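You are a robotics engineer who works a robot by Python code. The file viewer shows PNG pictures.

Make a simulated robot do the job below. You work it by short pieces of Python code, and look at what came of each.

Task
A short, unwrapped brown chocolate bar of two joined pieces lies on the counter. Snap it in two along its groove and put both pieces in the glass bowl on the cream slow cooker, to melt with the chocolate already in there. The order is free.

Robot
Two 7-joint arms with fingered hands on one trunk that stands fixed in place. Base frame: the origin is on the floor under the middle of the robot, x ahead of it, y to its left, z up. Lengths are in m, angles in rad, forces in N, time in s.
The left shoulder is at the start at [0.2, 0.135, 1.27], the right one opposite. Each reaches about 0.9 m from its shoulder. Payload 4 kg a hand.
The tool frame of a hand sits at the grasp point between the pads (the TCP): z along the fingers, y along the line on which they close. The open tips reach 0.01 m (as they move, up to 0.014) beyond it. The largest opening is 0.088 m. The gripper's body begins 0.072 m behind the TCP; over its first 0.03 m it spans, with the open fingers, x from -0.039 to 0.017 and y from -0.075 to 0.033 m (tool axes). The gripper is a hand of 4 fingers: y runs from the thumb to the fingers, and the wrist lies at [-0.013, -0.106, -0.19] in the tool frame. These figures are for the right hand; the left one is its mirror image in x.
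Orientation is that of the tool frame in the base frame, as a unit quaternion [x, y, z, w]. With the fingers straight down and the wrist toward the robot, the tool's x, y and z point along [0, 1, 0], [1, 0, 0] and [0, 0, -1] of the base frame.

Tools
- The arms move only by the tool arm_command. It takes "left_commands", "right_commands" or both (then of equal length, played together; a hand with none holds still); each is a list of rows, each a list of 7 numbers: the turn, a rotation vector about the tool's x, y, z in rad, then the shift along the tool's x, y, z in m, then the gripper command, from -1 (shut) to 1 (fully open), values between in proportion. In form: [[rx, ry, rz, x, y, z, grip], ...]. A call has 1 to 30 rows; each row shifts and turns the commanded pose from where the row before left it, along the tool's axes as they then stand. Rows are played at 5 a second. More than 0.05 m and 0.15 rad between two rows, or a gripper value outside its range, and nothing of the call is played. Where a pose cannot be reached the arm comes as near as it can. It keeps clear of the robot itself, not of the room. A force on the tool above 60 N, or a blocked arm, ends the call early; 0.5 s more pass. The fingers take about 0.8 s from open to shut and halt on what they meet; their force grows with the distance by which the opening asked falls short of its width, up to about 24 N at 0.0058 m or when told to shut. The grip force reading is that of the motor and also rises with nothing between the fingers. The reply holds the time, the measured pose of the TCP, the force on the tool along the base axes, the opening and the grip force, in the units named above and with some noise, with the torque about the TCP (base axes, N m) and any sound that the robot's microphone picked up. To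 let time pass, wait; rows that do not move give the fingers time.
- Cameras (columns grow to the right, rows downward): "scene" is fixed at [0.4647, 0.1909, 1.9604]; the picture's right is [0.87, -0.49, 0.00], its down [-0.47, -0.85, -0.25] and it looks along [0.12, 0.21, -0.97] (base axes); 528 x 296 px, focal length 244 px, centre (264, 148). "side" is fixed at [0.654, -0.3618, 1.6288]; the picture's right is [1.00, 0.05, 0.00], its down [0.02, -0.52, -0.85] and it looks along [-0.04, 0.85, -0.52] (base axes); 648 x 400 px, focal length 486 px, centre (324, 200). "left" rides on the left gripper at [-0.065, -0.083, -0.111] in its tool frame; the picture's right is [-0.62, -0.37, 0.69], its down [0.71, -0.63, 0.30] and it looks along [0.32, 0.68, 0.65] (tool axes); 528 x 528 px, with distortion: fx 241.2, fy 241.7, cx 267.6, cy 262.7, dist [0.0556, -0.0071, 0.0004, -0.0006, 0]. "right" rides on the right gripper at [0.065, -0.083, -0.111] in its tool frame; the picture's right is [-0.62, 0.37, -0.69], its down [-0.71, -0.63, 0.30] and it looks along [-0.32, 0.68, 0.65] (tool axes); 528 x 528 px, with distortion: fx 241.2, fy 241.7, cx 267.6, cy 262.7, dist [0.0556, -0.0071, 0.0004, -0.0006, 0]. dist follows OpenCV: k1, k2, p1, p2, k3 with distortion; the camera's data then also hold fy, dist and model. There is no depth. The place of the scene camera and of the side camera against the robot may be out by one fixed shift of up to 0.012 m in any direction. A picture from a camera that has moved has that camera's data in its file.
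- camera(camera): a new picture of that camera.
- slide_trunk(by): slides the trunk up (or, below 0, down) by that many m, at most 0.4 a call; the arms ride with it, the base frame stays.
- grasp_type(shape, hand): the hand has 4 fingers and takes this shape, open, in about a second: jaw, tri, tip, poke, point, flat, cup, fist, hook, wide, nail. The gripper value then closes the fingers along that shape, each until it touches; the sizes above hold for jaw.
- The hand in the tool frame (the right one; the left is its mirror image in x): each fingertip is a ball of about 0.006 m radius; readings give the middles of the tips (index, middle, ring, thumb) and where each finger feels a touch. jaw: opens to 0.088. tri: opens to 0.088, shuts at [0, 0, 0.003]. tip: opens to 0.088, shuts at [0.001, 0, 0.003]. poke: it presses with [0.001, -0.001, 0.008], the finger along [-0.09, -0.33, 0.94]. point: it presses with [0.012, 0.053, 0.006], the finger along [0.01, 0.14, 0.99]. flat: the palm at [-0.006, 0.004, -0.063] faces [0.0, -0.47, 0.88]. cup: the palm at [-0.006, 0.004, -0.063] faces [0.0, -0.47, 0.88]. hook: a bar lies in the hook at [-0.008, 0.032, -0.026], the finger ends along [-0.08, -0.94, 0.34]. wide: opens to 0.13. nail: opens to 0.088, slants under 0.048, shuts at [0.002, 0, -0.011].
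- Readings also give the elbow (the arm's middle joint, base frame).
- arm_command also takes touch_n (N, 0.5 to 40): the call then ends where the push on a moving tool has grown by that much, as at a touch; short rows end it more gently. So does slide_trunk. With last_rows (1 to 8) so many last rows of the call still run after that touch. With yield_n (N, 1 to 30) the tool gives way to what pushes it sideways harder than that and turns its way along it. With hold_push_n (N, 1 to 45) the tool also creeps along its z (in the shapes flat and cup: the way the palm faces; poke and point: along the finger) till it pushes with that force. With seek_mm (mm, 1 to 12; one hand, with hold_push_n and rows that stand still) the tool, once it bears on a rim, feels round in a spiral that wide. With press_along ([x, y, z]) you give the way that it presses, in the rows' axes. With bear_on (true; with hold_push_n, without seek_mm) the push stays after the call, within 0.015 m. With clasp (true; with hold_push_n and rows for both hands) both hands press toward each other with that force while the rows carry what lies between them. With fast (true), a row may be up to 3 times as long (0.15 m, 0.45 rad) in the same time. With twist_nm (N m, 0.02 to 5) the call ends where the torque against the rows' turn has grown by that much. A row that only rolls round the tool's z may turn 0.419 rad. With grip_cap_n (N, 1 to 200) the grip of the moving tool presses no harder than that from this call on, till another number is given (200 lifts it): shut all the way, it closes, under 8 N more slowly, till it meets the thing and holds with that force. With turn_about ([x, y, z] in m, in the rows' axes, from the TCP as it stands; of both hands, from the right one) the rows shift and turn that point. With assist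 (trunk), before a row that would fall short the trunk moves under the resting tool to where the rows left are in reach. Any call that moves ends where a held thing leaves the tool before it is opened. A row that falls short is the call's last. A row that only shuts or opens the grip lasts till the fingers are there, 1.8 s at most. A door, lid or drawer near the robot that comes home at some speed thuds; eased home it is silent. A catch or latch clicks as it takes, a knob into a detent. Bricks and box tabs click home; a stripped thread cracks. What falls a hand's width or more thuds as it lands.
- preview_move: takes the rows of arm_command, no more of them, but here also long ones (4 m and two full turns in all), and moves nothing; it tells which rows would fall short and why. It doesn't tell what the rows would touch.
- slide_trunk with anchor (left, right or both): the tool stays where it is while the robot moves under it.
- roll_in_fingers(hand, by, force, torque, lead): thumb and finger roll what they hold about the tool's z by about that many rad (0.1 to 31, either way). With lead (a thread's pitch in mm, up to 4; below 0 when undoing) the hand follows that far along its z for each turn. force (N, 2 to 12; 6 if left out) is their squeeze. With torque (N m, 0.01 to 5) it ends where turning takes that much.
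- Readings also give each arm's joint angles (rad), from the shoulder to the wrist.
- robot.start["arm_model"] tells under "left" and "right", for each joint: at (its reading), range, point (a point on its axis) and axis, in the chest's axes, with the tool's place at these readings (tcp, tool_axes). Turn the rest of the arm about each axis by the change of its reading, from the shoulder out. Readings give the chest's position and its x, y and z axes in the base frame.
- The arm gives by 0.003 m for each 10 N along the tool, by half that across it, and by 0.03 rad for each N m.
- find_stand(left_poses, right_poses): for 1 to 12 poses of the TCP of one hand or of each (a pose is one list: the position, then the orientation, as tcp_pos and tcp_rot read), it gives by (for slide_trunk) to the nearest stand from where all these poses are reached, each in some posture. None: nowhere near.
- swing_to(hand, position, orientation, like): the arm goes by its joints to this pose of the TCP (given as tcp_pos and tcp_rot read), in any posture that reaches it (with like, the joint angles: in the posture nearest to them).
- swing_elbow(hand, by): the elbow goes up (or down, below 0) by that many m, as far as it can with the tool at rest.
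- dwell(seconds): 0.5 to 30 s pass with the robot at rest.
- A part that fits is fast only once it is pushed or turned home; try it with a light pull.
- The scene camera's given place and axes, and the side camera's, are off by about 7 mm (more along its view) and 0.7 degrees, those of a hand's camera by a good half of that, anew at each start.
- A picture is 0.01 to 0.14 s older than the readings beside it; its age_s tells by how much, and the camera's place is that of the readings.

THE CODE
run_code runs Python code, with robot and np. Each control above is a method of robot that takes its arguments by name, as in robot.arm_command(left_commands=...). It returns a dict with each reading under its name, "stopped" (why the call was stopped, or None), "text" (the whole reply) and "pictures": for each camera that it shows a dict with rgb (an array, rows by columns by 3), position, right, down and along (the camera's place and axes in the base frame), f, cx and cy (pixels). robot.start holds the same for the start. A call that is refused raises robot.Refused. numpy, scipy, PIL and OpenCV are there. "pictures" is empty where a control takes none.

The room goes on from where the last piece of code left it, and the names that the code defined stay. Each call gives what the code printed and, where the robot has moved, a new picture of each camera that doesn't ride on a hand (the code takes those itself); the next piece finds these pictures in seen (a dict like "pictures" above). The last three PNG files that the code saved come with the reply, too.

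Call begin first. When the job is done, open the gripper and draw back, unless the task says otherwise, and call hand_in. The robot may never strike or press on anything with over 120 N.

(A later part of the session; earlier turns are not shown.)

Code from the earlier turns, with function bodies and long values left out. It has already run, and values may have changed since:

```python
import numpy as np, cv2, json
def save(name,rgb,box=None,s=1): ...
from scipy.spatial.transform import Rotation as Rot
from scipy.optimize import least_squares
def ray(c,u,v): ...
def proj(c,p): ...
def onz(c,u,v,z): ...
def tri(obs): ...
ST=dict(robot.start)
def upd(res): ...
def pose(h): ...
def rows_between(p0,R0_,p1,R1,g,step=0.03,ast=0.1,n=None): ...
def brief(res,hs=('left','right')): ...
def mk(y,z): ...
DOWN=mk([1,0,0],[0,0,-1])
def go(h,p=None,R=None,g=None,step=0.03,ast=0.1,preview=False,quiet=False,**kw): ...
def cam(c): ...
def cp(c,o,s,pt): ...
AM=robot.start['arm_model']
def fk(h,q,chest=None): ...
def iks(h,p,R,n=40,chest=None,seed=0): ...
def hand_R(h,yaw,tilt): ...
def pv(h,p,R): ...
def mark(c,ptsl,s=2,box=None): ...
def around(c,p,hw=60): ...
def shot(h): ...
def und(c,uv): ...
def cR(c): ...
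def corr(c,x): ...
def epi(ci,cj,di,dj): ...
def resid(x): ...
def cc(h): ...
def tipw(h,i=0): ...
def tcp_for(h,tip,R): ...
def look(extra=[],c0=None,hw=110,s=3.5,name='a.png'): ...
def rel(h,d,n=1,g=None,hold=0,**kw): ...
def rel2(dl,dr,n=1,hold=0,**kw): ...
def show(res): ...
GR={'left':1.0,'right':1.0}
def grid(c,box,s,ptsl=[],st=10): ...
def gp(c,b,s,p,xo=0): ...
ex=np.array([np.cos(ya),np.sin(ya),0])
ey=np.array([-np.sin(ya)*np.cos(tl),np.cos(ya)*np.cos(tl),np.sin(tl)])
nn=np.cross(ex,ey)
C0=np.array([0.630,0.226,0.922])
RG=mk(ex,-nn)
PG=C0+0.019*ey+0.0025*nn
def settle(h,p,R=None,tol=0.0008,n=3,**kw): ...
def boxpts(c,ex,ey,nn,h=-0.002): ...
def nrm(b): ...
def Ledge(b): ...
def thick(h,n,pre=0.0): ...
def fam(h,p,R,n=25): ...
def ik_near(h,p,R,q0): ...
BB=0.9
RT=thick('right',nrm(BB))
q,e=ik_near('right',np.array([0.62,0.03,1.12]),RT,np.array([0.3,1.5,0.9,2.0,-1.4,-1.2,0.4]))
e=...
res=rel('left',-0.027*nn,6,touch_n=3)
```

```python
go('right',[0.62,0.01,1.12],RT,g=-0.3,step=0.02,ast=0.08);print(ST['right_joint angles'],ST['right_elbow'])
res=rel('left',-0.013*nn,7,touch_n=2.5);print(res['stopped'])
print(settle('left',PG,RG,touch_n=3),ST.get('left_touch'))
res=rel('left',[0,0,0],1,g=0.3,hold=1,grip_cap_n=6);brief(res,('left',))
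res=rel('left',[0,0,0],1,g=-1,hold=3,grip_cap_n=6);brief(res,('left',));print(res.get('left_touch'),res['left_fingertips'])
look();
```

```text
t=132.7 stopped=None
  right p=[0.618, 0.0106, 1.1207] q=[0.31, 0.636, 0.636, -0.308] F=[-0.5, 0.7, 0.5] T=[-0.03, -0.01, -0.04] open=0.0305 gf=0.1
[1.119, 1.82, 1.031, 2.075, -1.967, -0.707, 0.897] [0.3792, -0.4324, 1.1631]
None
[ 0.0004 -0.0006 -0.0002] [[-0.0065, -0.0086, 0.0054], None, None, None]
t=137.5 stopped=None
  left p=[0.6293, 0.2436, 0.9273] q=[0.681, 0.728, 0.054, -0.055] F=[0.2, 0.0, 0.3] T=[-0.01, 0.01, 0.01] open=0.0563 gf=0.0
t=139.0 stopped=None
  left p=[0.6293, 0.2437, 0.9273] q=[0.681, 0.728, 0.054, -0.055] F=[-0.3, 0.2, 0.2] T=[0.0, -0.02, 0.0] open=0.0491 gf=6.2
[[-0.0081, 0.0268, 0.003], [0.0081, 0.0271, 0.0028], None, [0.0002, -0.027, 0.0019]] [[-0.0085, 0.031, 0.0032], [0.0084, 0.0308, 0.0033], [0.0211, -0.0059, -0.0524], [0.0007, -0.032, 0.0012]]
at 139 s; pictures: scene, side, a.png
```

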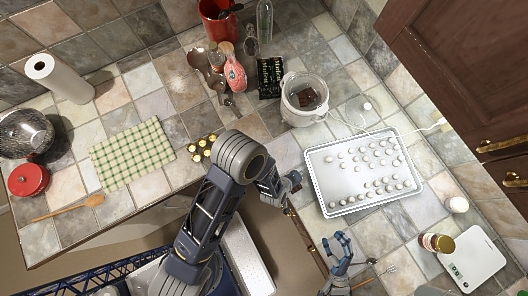

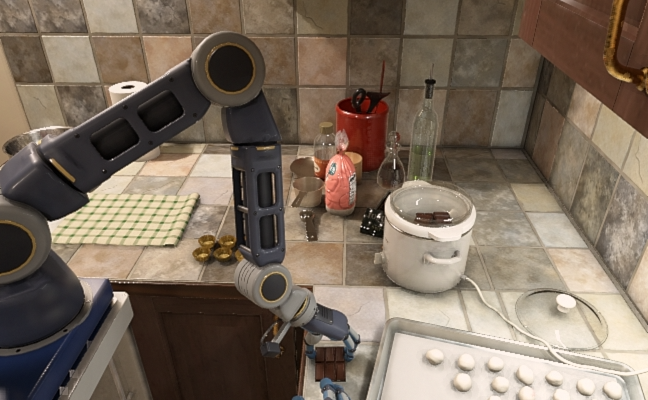

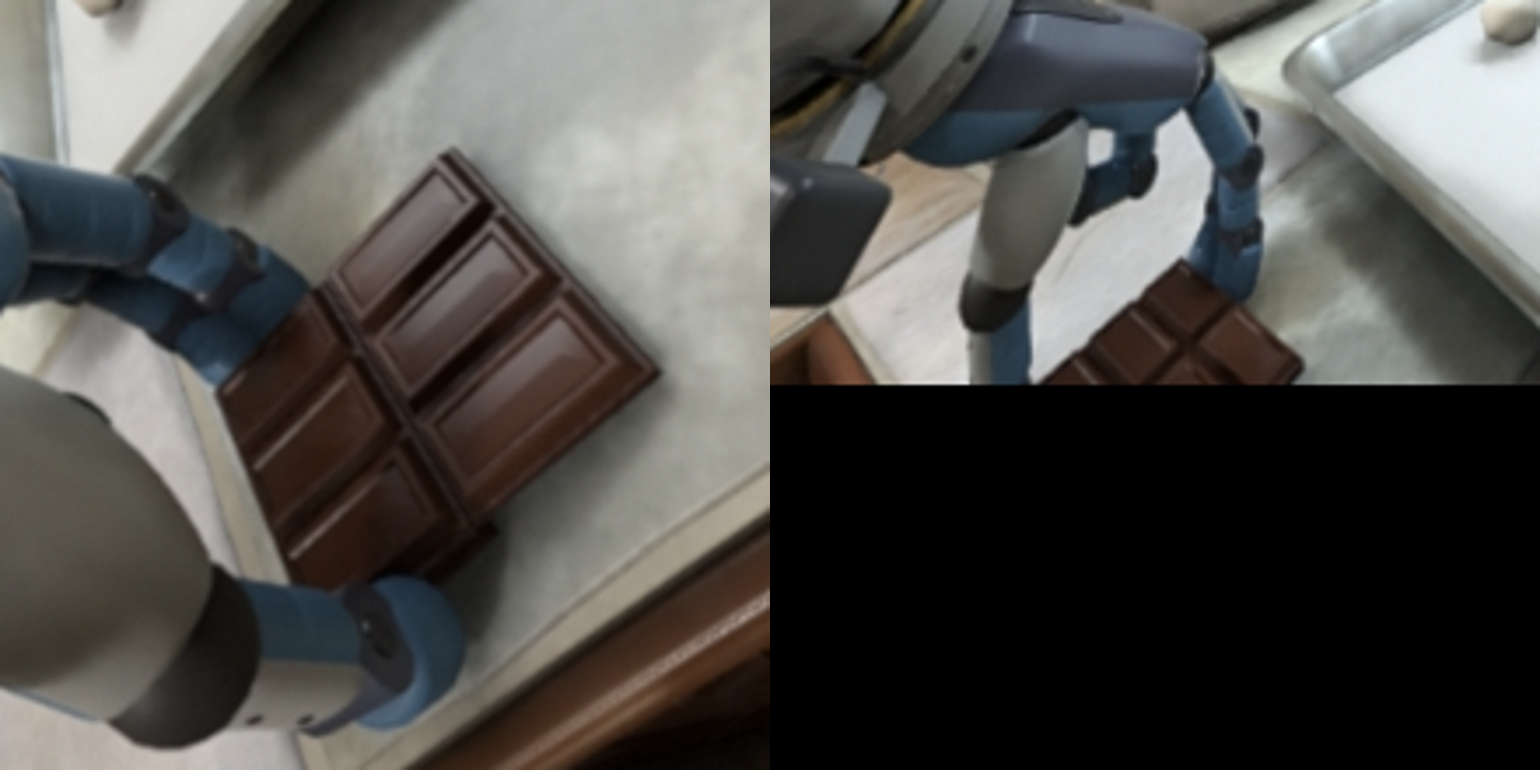

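```python
def upd(res):
    for k in list(ST):
        if k.endswith('_touch') or k.endswith('mean force'): del ST[k]
    for k,v in res.items():
        if k!='pictures': ST[k]=v
    return res
res=rel('left',[0,0,0.016],4,hold=1);brief(res,('left',));print(res.get('left_touch'))
cs=[cc('left'),cc('right')]
save('a.png',np.hstack([c['rgb'] for c in cs]),None,1.7)
```

```text
t=140.1 stopped=None
  left p=[0.629, 0.2436, 0.9454] q=[0.681, 0.728, 0.055, -0.054] F=[0.7, 0.1, -0.5] T=[0.0, -0.01, -0.03] open=0.0492 gf=5.9
[[-0.0065, 0.0265, 0.0026], [0.0079, 0.0272, 0.0025], None, [0.0002, -0.0274, 0.0022]]
at 140 s; pictures: scene, side, a.png
```

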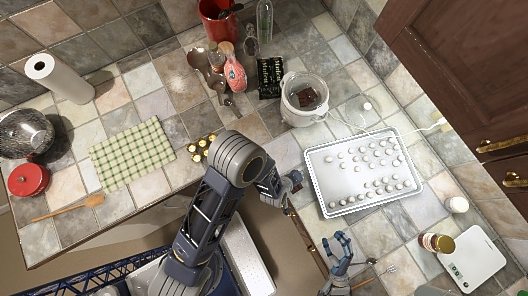

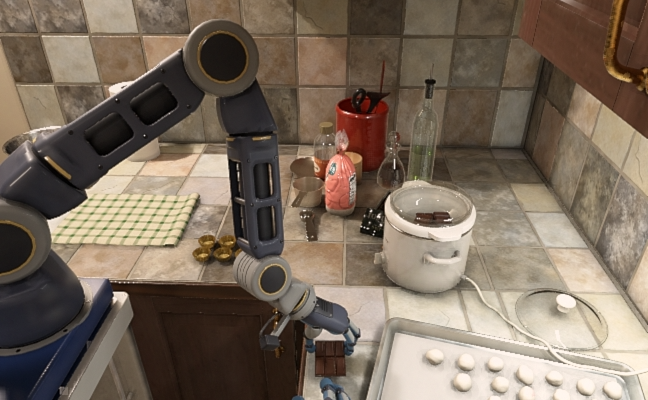

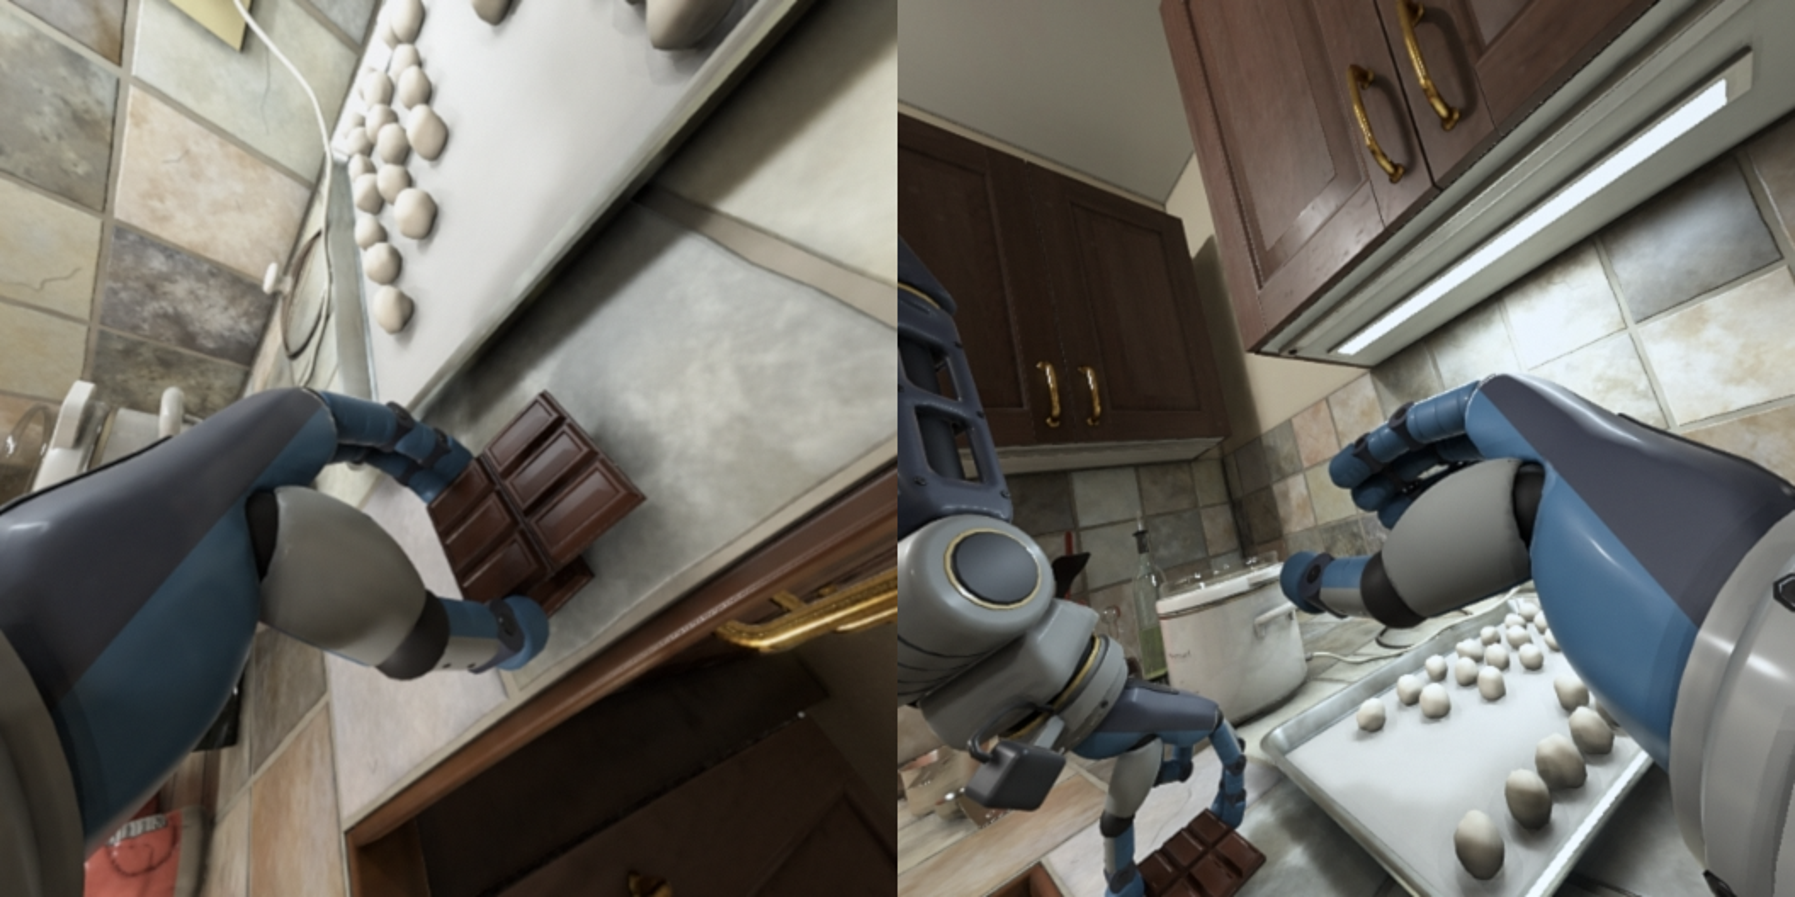

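```python
for cap in(12,18,24):
    res=rel('left',[0,0,0],1,g=-1,hold=3,grip_cap_n=cap);print(cap,res['left_opening'],res['left_gripper_force'],res.get('left_touch'),res['stopped'])
c=cc('left');save('a.png',mark(c,[],4,(200,190,420,410)))
```

```text
12 0.0483 12.1 [[-0.0069, 0.0274, 0.0037], [0.0067, 0.0273, 0.0031], None, [-0.0008, -0.0269, 0.0027]] None
18 0.0454 17.8 [[-0.0073, 0.0265, 0.0031], [0.0071, 0.0267, 0.0033], None, [0.0011, -0.0267, 0.0028]] None
24 0.0431 24.3 [[-0.0073, 0.0273, 0.0029], [0.0083, 0.0267, 0.003], None, [0.0004, -0.0274, 0.0031]] None
at 143 s; pictures: scene, side, a.png
```

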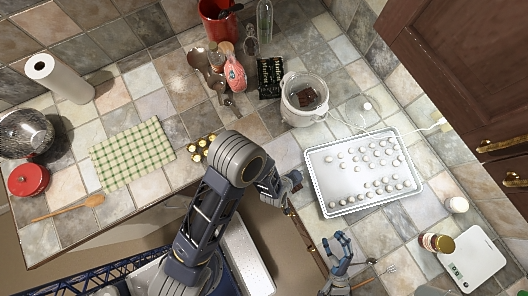

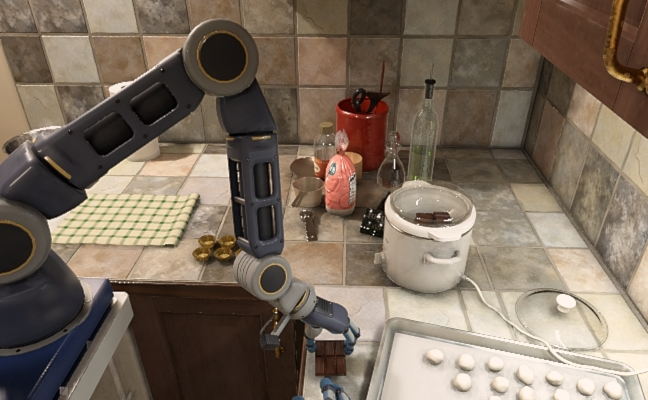

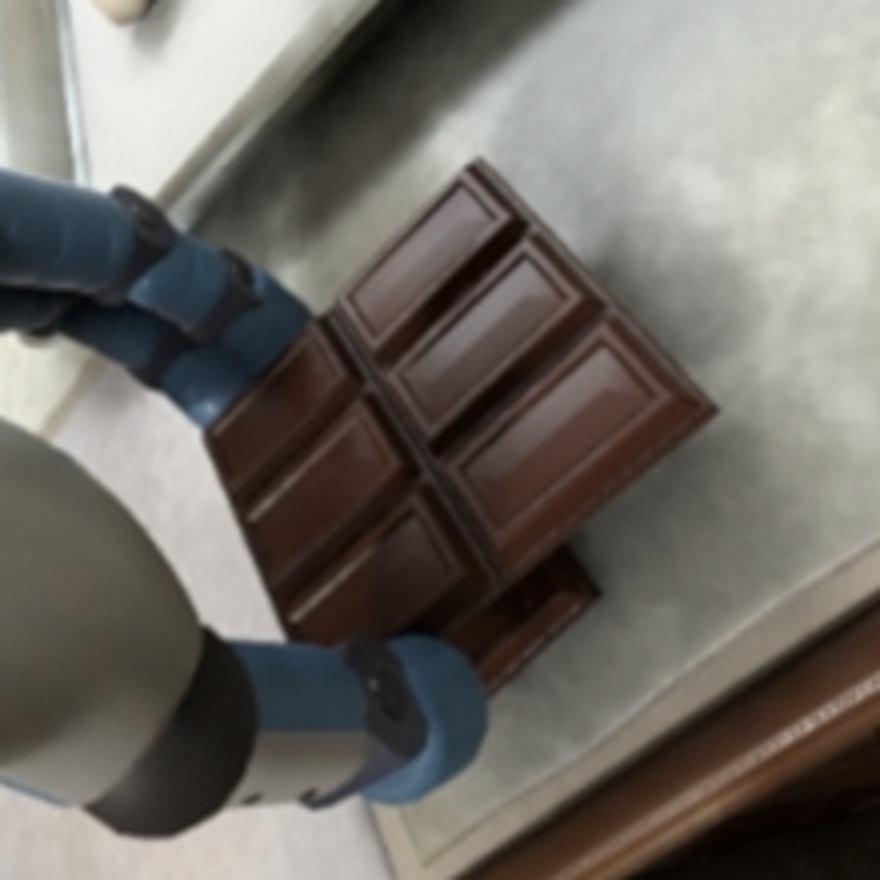

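```python
PL=np.array([0.655,0.30,1.07])
go('left',[0.64,0.28,1.0],None,step=0.015)
go('left',PL,Ledge(BB),step=0.015,ast=0.07);print(ST['left_joint angles'],ST['left_elbow'],ST.get('left_touch'))
def barframe():
    p,R=pose('left');Mx=R.as_matrix()
    return p+R.apply([-0.019,0,0.003]),Mx[:,1],Mx[:,0],-Mx[:,2]
C1,ex1,ey1,n1=barframe();print(C1,ex1,ey1,n1)
go('right',C1-0.085*ey1,RT,g=-0.3,step=0.02,ast=0.08);print(ST['right_joint angles'],ST['right_elbow'])
def boxpts(c,ex,ey,nn,h=-0.002): return [c+a*0.027*ex+b*0.0335*ey+h*nn for a in(-1,1) for b in(-1,0,1)]
cs=look(boxpts(C1,ex1,ey1,n1),c0=C1);
```

```text
t=144.3 stopped=None
  left p=[0.6391, 0.2813, 1.0006] q=[0.681, 0.728, 0.055, -0.054] F=[-0.9, 0.3, 0.3] T=[0.02, 0.01, 0.0] open=0.0431 gf=23.9
t=147.5 stopped=None
  left p=[0.6552, 0.2975, 1.07] q=[0.636, 0.637, -0.305, -0.311] F=[1.5, 0.4, -0.1] T=[0.0, -0.01, 0.0] open=0.0422 gf=23.9
[-0.003, 0.972, -0.531, 1.421, 0.374, 1.101, -0.588] [0.5151, 0.1529, 1.4485] [[-0.0066, 0.0273, 0.0028], [0.008, 0.0265, 0.0029], None, [-0.0009, -0.0271, 0.003]]
[0.6528 0.2785 1.068 ] [ 0.6205  0.005  -0.7842] [0.0024 1.     0.0083] [ 0.7842 -0.007   0.6205]
t=150.1 stopped=None
  right p=[0.652, 0.1926, 1.0663] q=[0.309, 0.637, 0.636, -0.307] F=[-0.5, -0.7, -0.5] T=[0.01, -0.01, -0.03] open=0.0305 gf=0.0
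[0.478, 1.822, 0.969, 1.782, -1.48, -0.99, 0.524] [0.5197, -0.2626, 1.161]
at 150 s; pictures: scene, side, a.png
```

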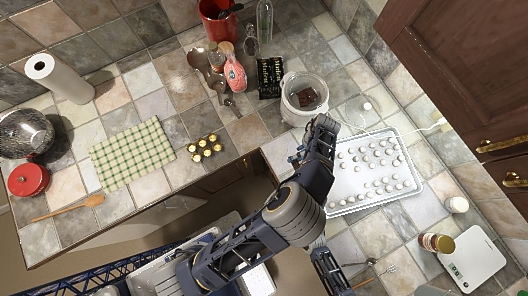

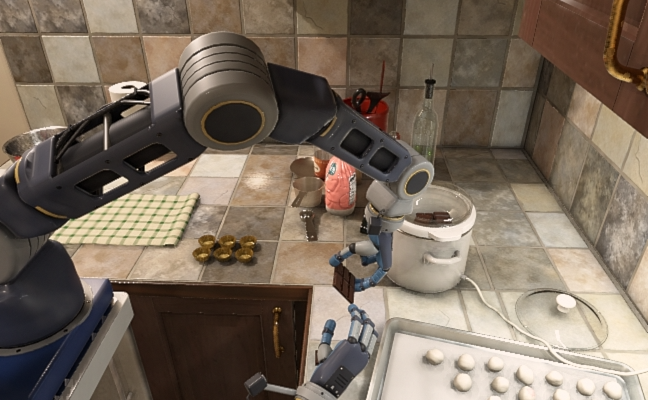

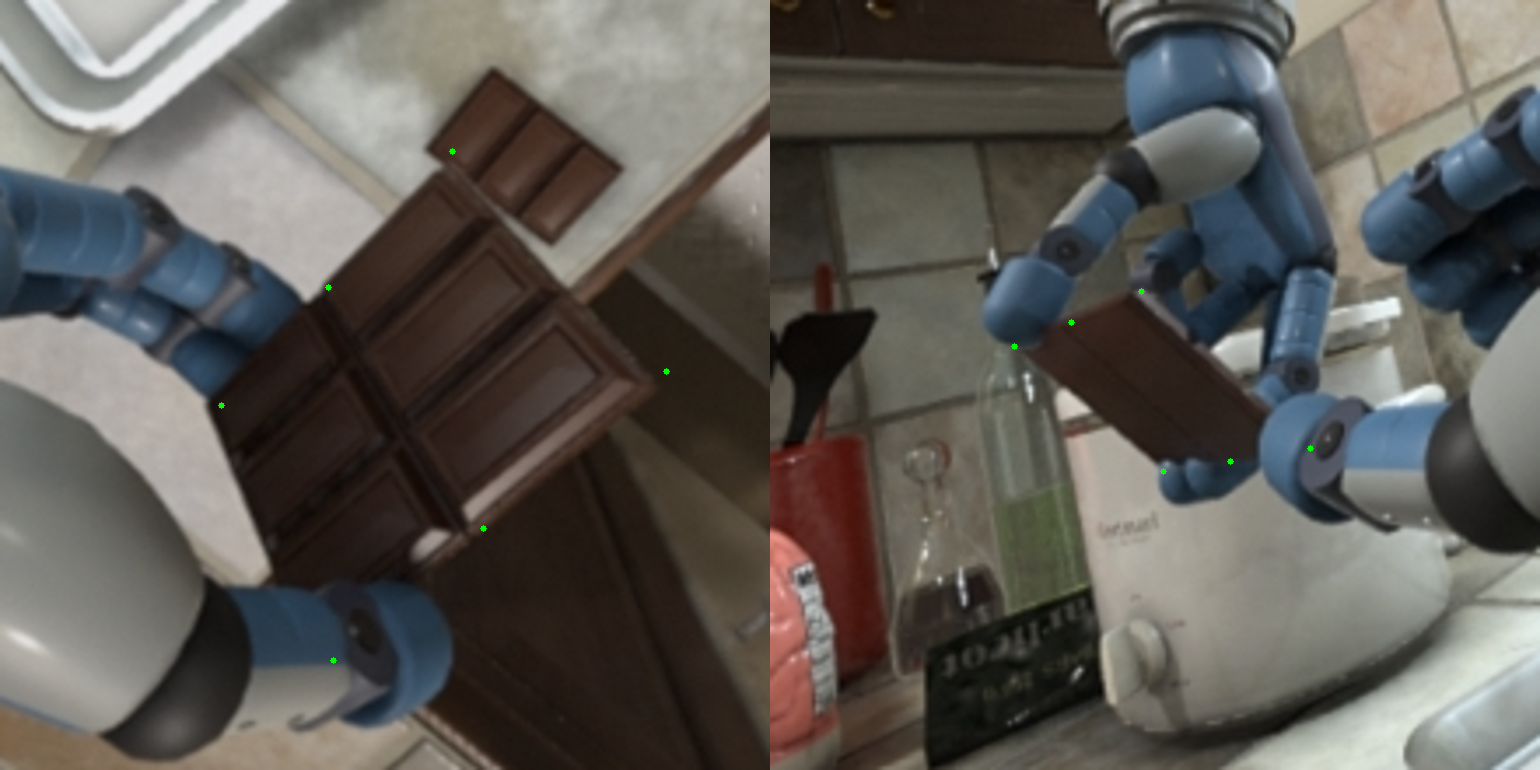

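```python
RT1=mk(n1,ey1)
PR=C1-0.013*ey1-0.006*ex1
go('right',PR-0.04*ey1,RT1,step=0.01);print(settle('right',PR-0.04*ey1,RT1))
res=rel('right',0.04*ey1,10,touch_n=2.5);print(res['stopped'],res.get('right_touch'))
print(settle('right',PR,RT1,touch_n=3))
cs=look(boxpts(C1,ex1,ey1,n1),c0=C1,hw=130,s=3);
```

```text
t=151.4 stopped=None
  right p=[0.6483, 0.2245, 1.0712] q=[0.305, 0.636, 0.637, -0.31] F=[-0.2, 0.2, -0.2] T=[-0.03, 0.01, -0.01] open=0.0305 gf=0.1
[0.0003 0.0004 0.0017]
None None
[ 0.0011  0.0006 -0.0004]
at 157 s; pictures: scene, side, a.png
```

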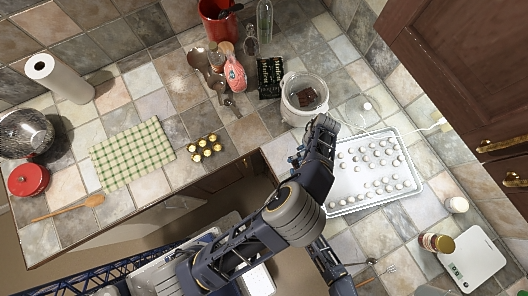

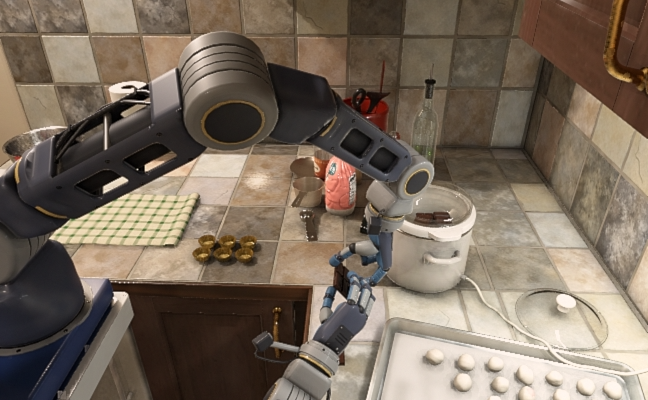

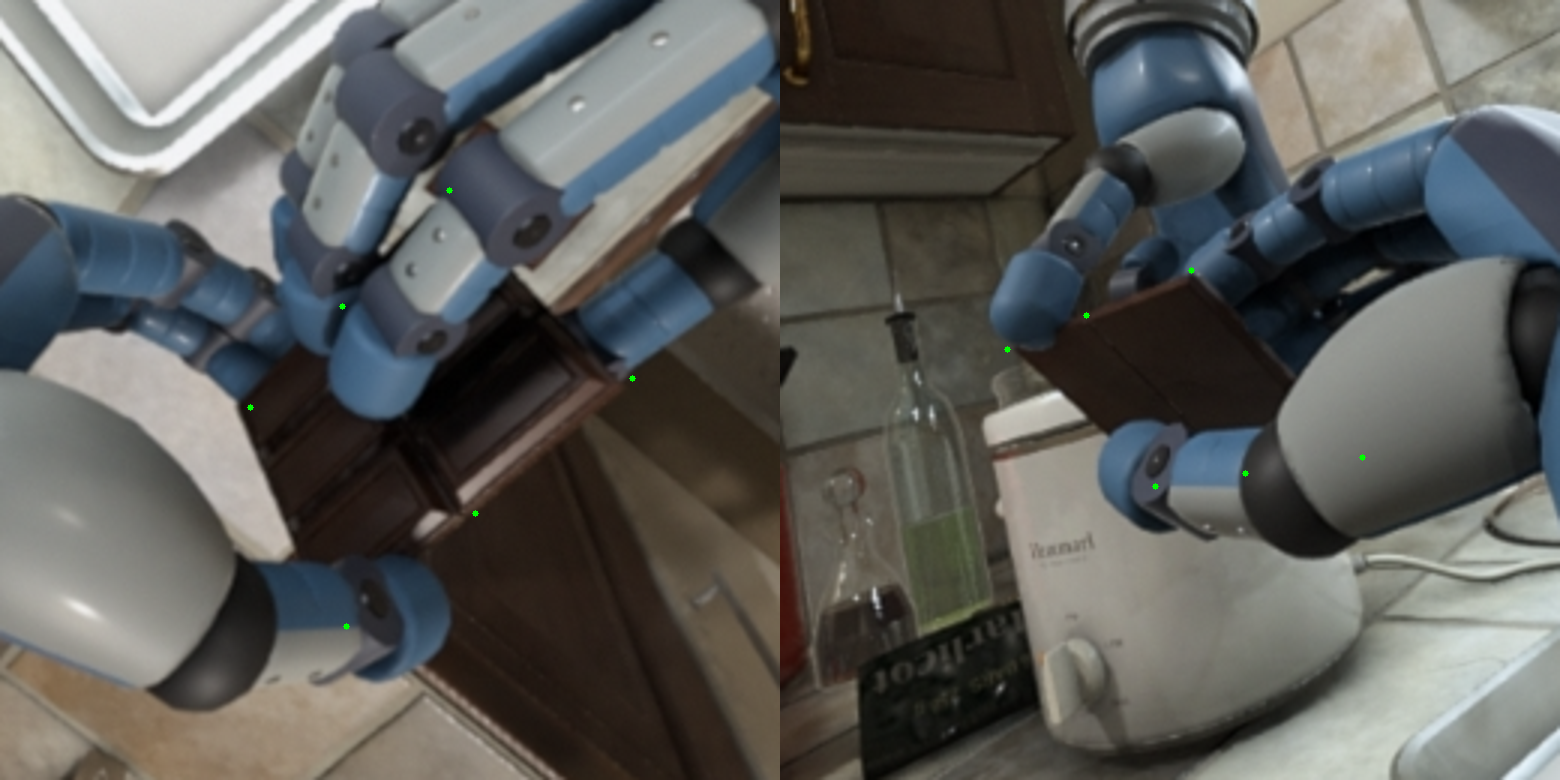

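```python
def touches(h):
    p,R=pose(h);out=[]
    for t in ST.get(h+'_touch',[None]*4):
        if t is None: out.append(None)
        else:
            w=p+R.apply(t)-C1;out.append(np.round([w@ex1,w@ey1,w@n1],4).tolist())
    return out
def st2(res):
    print('t',res['time_s'],res['stopped'])
    for h in('left','right'):
        F=np.array(res.get(h+'_mean force',res[h+'_force']));T=np.array(res[h+'_ft_torque']);Mx=np.array([ex1,ey1,n1])
        print('  ',h,'F',(Mx@F).round(1),'T',(Mx@T).round(2),'op',res[h+'_opening'],'gf',res[h+'_gripper_force'],touches(h))
    for k in res:
        if 'sound' in k or 'heard' in k: print('   >>',k,res[k])
for g in(-0.6,-0.72,-0.8):
    res=rel('right',[0,0,0],1,g=g,hold=2,grip_cap_n=8);st2(res)
res=rel('right',[0,0,0],1,g=-1,hold=3,grip_cap_n=8);st2(res)
print(res['right_fingertips'])
cs=look([],c0=C1,hw=130,s=3);
```

```text
t 158.5 None
   left F [ 0.1 -0.1 -0.1] T [-0.04 -0.01  0.  ] op 0.0423 gf 24.1 [[0.0284, 0.0147, -0.0002], [0.0279, 0.03, -0.001], None, [-0.026, 0.0222, -0.001]]
   right F [-0.1  0.   0.1] T [ 0.03 -0.   -0.03] op 0.0187 gf 0.1 [None, None, None, None]
t 160.2 None
   left F [-0.1 -0.1 -0.1] T [ 0.02 -0.02  0.01] op 0.042 gf 23.7 [[0.0279, 0.0147, -0.0006], [0.028, 0.0302, -0.0008], None, [-0.0264, 0.0227, -0.0004]]
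   right F [0.2 0.2 0. ] T [-0.01 -0.02  0.02] op 0.0128 gf 0.1 [None, None, None, None]
t 161.3 None
   left F [ 0.1 -0.   0.2] T [0.01 0.01 0.  ] op 0.0423 gf 23.9 [[0.0283, 0.0154, 0.0002], [0.0276, 0.0295, -0.0006], None, [-0.0262, 0.0208, 0.0002]]
   right F [ 0.1 -0.2 -0. ] T [ 0.02  0.05 -0.03] op 0.0098 gf 0.1 [None, None, None, None]
t 162.6 None
   left F [ 0.4 -0.1 -0.4] T [-0.01  0.04  0.01] op 0.0423 gf 23.8 [[0.0282, 0.0153, -0.0013], [0.0278, 0.0299, -0.0006], None, [-0.0258, 0.0207, -0.0001]]
   right F [-0.3  0.   0.6] T [ 0.03 -0.05  0.  ] op 0.0006 gf 7.9 [[-0.0107, -0.0094, 0.0037], [0.0037, -0.0083, 0.0034], [0.0181, -0.0107, 0.0022], [-0.0045, -0.0091, -0.0019]]
[[0.0031, 0.0074, 0.0028], [-0.0088, 0.0079, 0.0028], [-0.023, 0.0068, 0.0007], [0.0, -0.0077, 0.0025]]
at 163 s; pictures: scene, side, a.png
```

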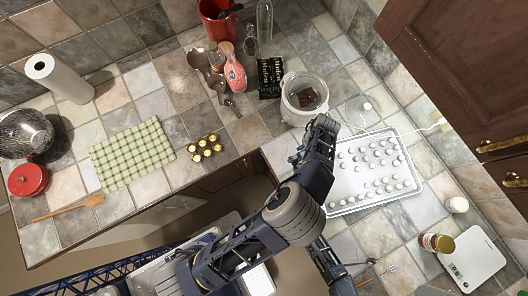

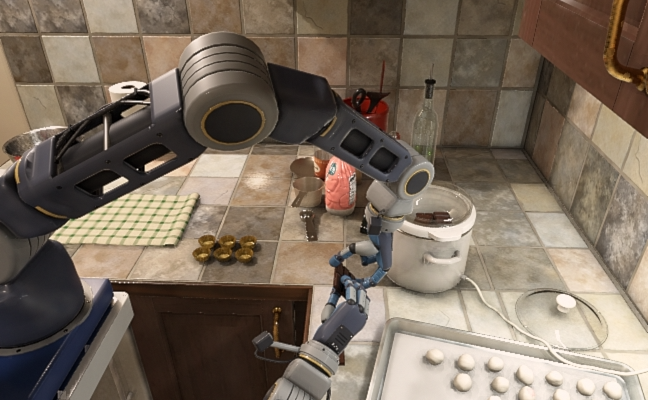

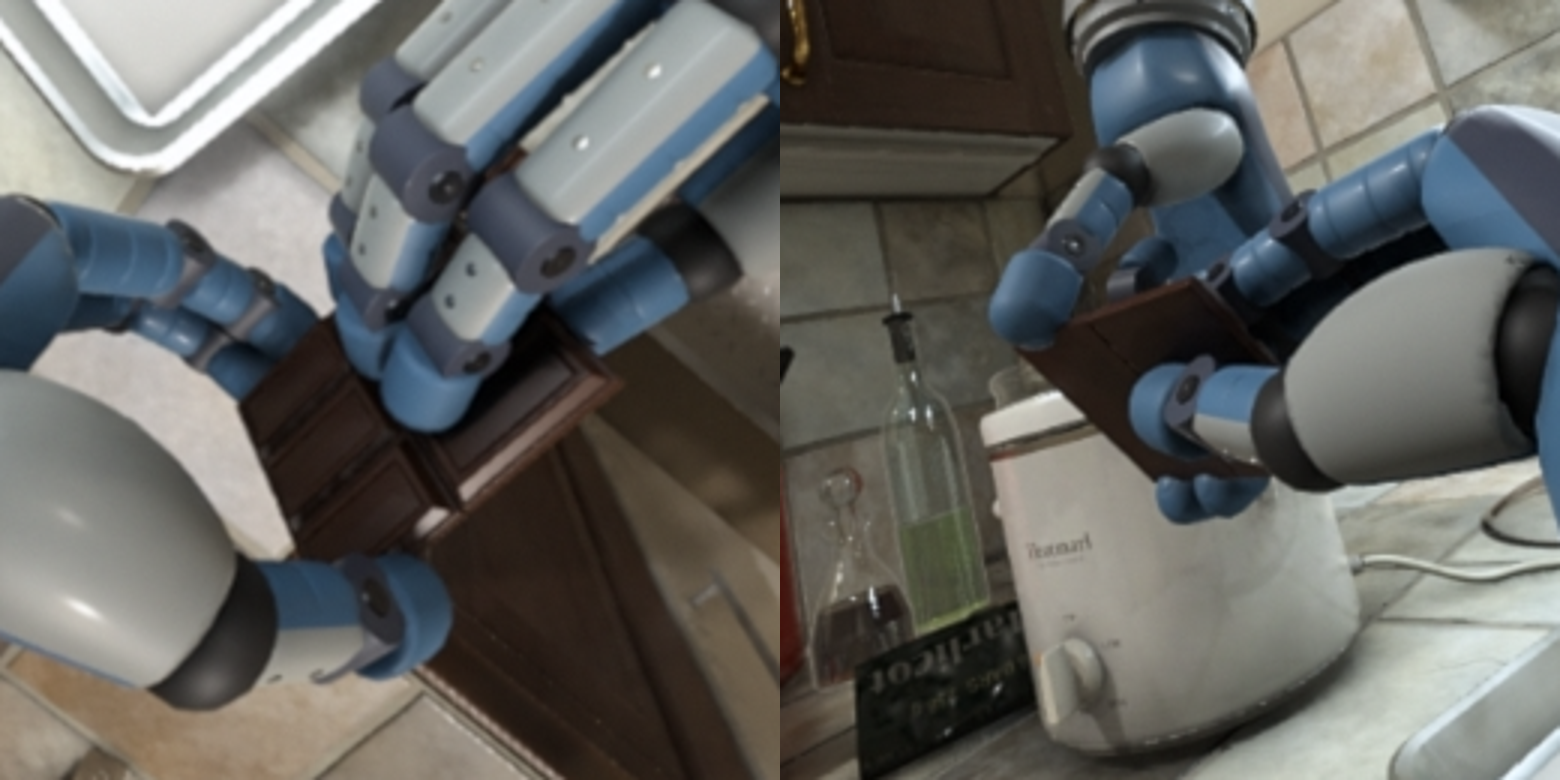

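```python
res=rel('right',[0,0,0],1,g=-1,hold=3,grip_cap_n=24);st2(res)
def turn(h,rv,pivot,shift=(0,0,0),n=2,hold=3,**kw):
    p,R=pose(h);Rw=Rot.from_rotvec(np.array(rv,float))
    p1=np.array(pivot)+Rw.apply(p-np.array(pivot))+np.array(shift)
    rows=rows_between(p,R,p1,Rw*R,GR[h],n=n)+[[0,0,0,0,0,0,float(GR[h])]]*hold
    return upd(robot.arm_command(**{h+'_commands':rows},**kw))
TH=0
for i in range(6):
    F=(np.array(ST['right_mean force'])-np.array(ST['left_mean force']))/2
    res=turn('right',0.05*ex1,C1-0.008*ey1,np.clip(F*0.00015,-0.001,0.001));TH+=0.05;print(round(TH,2),end=' ');st2(res)
    if res['stopped'] or any('sound' in k for k in res): break
cs=look([],c0=C1,hw=130,s=3);
```

```text
t 163.6 None
   left F [ 0.8 -0.7 -0.5] T [0.02 0.12 0.05] op 0.0423 gf 23.6 [[0.0284, 0.0145, -0.0004], [0.0282, 0.0303, -0.0011], None, [-0.0263, 0.0215, -0.0006]]
   right F [-0.5  0.8  0.2] T [-0.   -0.12  0.01] op 0.0 gf 23.9 [[-0.0098, -0.0094, 0.003], [0.0069, -0.0095, 0.0027], [0.0187, -0.0127, 0.0017], [-0.0049, -0.0108, -0.003]]
0.05 t 164.7 None
   left F [0.8 0.5 0.5] T [0.01 0.06 0.06] op 0.0423 gf 24.0 [[0.0266, 0.0128, 0.0004], [0.027, 0.0283, -0.0005], None, [-0.0273, 0.0194, -0.0003]]
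   right F [-1.2 -0.3 -0.1] T [ 0.03 -0.07 -0.06] op 0.0 gf 24.8 [[-0.0097, -0.0098, 0.0046], [0.0046, -0.0097, 0.0034], [0.0196, -0.0118, 0.0042], [-0.005, -0.0087, -0.0025]]
0.1 t 165.8 None
   left F [ 0.1 -0.2  0.2] T [0.02 0.1  0.05] op 0.042 gf 24.8 [[0.0261, 0.0129, -0.0001], [0.0264, 0.0279, 0.0001], None, [-0.028, 0.0203, -0.0001]]
   right F [-0.   0.3 -0.2] T [-0.01 -0.09 -0.02] op 0.0 gf 24.4 [[-0.0102, -0.0101, 0.003], [0.0034, -0.01, 0.0026], [0.0179, -0.0133, 0.0035], [-0.0048, -0.0094, -0.0042]]
0.15 t 166.9 None
   left F [1.6 0.5 0.6] T [0.05 0.06 0.04] op 0.0422 gf 23.8 [[0.0271, 0.0132, 0.0006], [0.0261, 0.028, 0.0], None, [-0.0271, 0.0199, -0.0004]]
   right F [-1.3 -0.7 -0.8] T [-0.06 -0.1  -0.02] op 0.0 gf 23.6 [[-0.0091, -0.0105, 0.0024], [0.0046, -0.0107, 0.0028], [0.0184, -0.0135, 0.0017], [-0.0051, -0.0094, -0.0031]]
0.2 t 168.6 None
   left F [-0.  -0.6  1.1] T [ 0.04  0.07 -0.01] op 0.0422 gf 24.3 [[0.0263, 0.0126, 0.0002], [0.0268, 0.0275, -0.0004], None, [-0.0281, 0.0201, 0.0003]]
   right F [-0.6  0.4 -0.7] T [-0.06 -0.08 -0.01] op 0.0 gf 23.6 [[-0.0094, -0.0099, 0.0035], [0.0036, -0.0106, 0.0032], [0.0184, -0.0136, 0.0028], [-0.0044, -0.0089, -0.0028]]
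0.25 t 169.7 None
   left F [-0.6 -1.   2.3] T [0.01 0.11 0.02] op 0.0421 gf 24.1 [[0.0268, 0.0115, 0.0002], [0.0263, 0.0272, 0.0004], None, [-0.0275, 0.0193, 0.0003]]
   right F [-0.7  1.  -1.2] T [-0.11 -0.12 -0.04] op 0.0 gf 23.7 [[-0.0107, -0.0093, 0.0039], [0.007, -0.0095, 0.0044], [0.0175, -0.0119, 0.0026], [-0.0045, -0.0077, -0.0018]]
0.3 t 170.8 None
   left F [ 0.7 -0.7  2.5] T [ 0.02  0.07 -0.03] op 0.0421 gf 24.5 [[0.027, 0.0133, 0.0008], [0.0278, 0.0272, 0.0001], None, [-0.0273, 0.0207, 0.0021]]
   right F [-1.5  0.4 -1.7] T [-0.11 -0.1  -0.01] op 0.0 gf 23.8 [[-0.0106, -0.0088, 0.0033], [0.0072, -0.0089, 0.0034], [0.0175, -0.0116, 0.0025], [-0.004, -0.0075, -0.0022]]
at 171 s; pictures: scene, side, a.png
```

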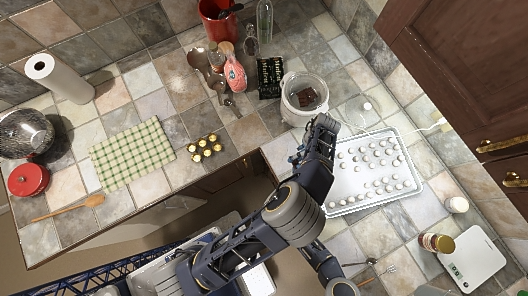

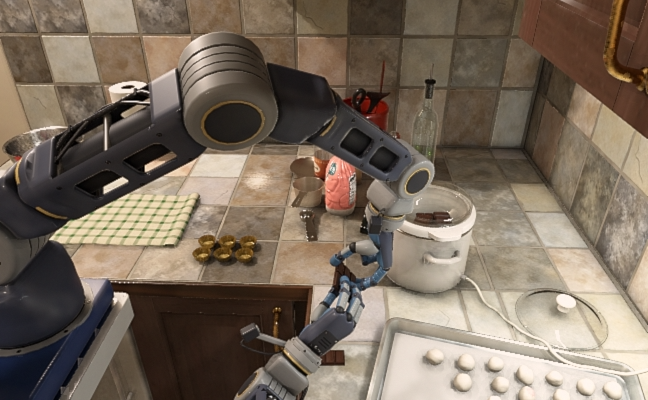

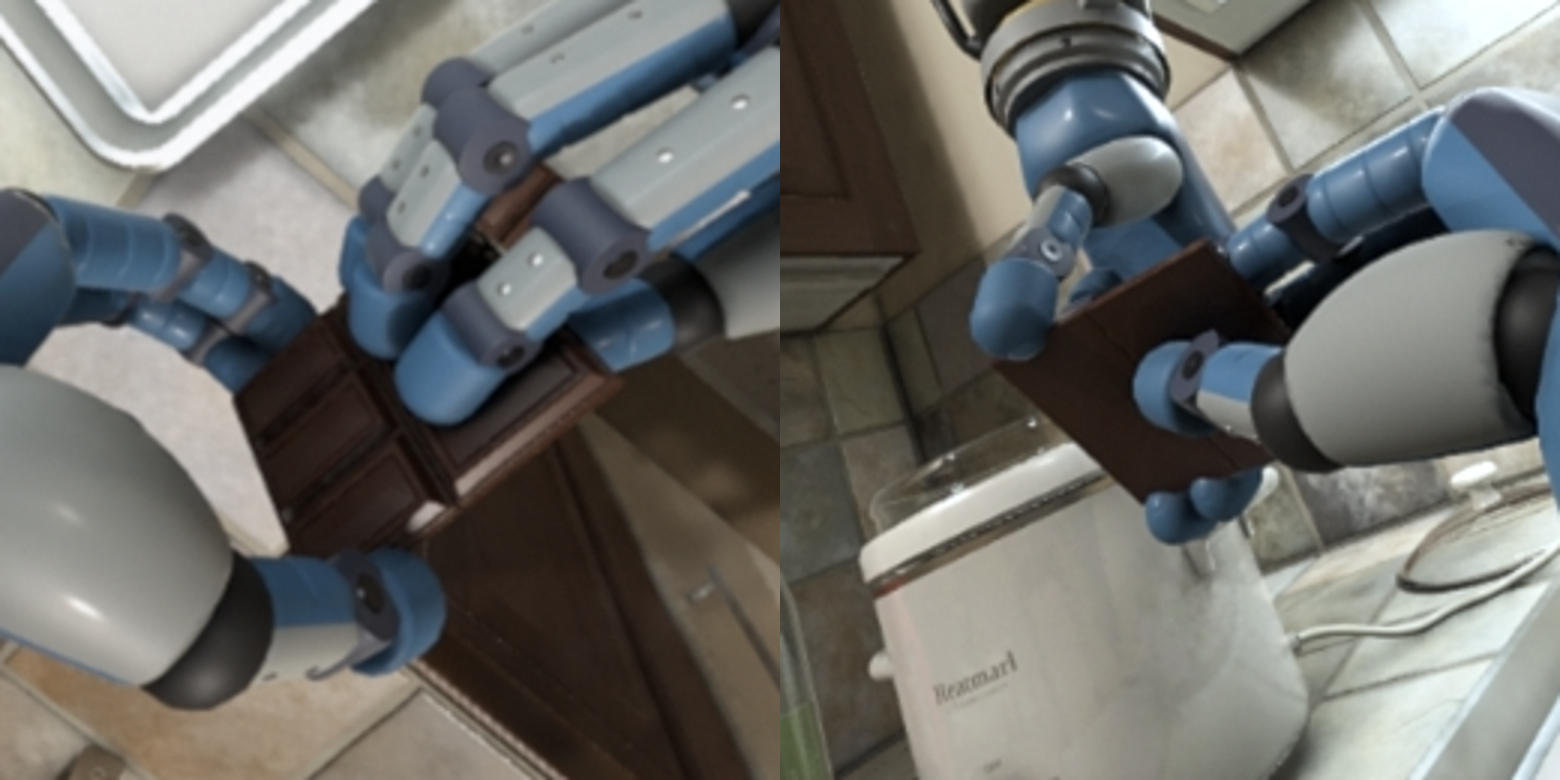

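```python
def ltouch_ok():
    t=ST.get('left_touch')
    return t is not None and all(t[i] is not None and abs(t[i][2]-0.003)<0.004 for i in(0,1,3))
for i in range(7):
    F=(np.array(ST['right_mean force'])-np.array(ST['left_mean force']))/2
    F=F-n1*(F@n1)*0.7
    res=turn('right',0.05*ex1,C1-0.008*ey1,np.clip(F*0.00015,-0.001,0.001));TH+=0.05;print(round(TH,2),end=' ');st2(res)
    if res['stopped'] or any('sound' in k for k in res) or not ltouch_ok(): break
print(ST['right_joint angles'],ST['right_elbow'],ST['right_fingertips'])
cs=look([],c0=C1,hw=130,s=3);
```

```text
0.35 t 171.9 None
   left F [-0.2 -0.3  2.8] T [0.05 0.09 0.05] op 0.0421 gf 24.0 [[0.0268, 0.0133, 0.0007], [0.0268, 0.0288, 0.001], None, [-0.0275, 0.02, 0.0012]]
   right F [-1.4 -0.3 -1.8] T [-0.11 -0.08 -0.01] op 0.0 gf 23.9 [[-0.0098, -0.0111, 0.0032], [-0.0014, -0.011, 0.0023], [0.018, -0.0126, 0.0014], [-0.0053, -0.0078, -0.0032]]
0.4 t 173.2 None
   left F [-1.3  0.   3.6] T [ 0.04  0.09 -0.03] op 0.0419 gf 24.0 [[0.0275, 0.0131, 0.0002], [0.0275, 0.0287, 0.001], None, [-0.0265, 0.0202, 0.002]]
   right F [-1.3  0.  -1.6] T [-0.15 -0.09 -0.05] op 0.0 gf 24.4 [[-0.0099, -0.0105, 0.0019], [-0.0008, -0.0113, 0.002], [0.0179, -0.0132, 0.0016], [-0.0044, -0.0071, -0.0039]]
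0.45 t 174.5 None
   left F [ 0.5 -0.2  4.2] T [0.04 0.14 0.02] op 0.042 gf 23.8 [[0.0278, 0.0127, 0.0022], [0.0274, 0.027, 0.0018], None, [-0.0257, 0.0182, 0.0034]]
   right F [-2.4  0.3 -2.7] T [-0.18 -0.1   0.04] op 0.0 gf 23.8 [[-0.0101, -0.0108, 0.0018], [0.0061, -0.0109, 0.0021], [0.0173, -0.0131, 0.002], [-0.0057, -0.0079, -0.0026]]
0.5 t 175.5 None
   left F [0.1 0.6 4.4] T [ 0.    0.15 -0.02] op 0.0419 gf 24.4 [[0.0278, 0.013, 0.002], [0.0271, 0.0277, 0.0021], None, [-0.0265, 0.0193, 0.0037]]
   right F [-2.2 -0.6 -2.7] T [-0.19 -0.14 -0.01] op 0.0 gf 24.2 [[-0.0109, -0.0133, 0.0024], [0.0062, -0.0116, 0.0006], [0.0181, -0.0156, -0.0003], [-0.0054, -0.0088, -0.0046]]
0.55 t 176.7 None
   left F [-0.4 -0.7  4.9] T [ 0.03  0.17 -0.01] op 0.0419 gf 23.8 [[0.0278, 0.0119, 0.0025], [0.0283, 0.0272, 0.0028], None, [-0.0259, 0.0183, 0.0041]]
   right F [-2.4  0.5 -3. ] T [-0.21 -0.11  0.04] op 0.0 gf 24.1 [[-0.0108, -0.0125, 0.0016], [0.0049, -0.0122, 0.0009], [0.0178, -0.0153, 0.0006], [-0.0042, -0.0075, -0.0035]]
0.6 t 177.8 None
   left F [-0.2  0.3  5.2] T [ 0.06  0.17 -0.01] op 0.0419 gf 24.2 [[0.027, 0.0126, 0.0011], [0.0275, 0.0276, 0.0004], None, [-0.027, 0.0195, 0.0022]]
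   right F [-2.2 -0.  -2.8] T [-0.21 -0.11 -0.02] op 0.0 gf 23.7 [[-0.0115, -0.0113, 0.0007], [0.0042, -0.0119, 0.0001], [0.0171, -0.0147, -0.0015], [-0.0054, -0.0046, -0.0057]]
0.65 t 179.1 None
   left F [-1.1 -0.3  5.8] T [-0.04  0.16  0.07] op 0.0407 gf 24.0 [[0.0276, 0.013, 0.0021], [0.0271, 0.0266, 0.0056], None, [-0.0268, 0.02, 0.0029]]
   right F [-2.3 -0.1 -2.6] T [-0.14 -0.12 -0.05] op 0.0 gf 24.0 [[-0.0118, -0.0126, -0.0006], [0.0001, -0.0134, -0.0011], [0.0176, -0.0147, -0.0012], [-0.0064, -0.0065, -0.0052]]
[-0.04, 1.977, 1.033, 1.522, -1.058, -1.784, 0.276] [0.5219, -0.0882, 1.1064] [[0.0045, 0.0059, 0.0029], [-0.0068, 0.0056, 0.0028], [-0.0249, 0.0083, 0.0013], [-0.0008, -0.0067, 0.0031]]
at 179 s; pictures: scene, side, a.png
```

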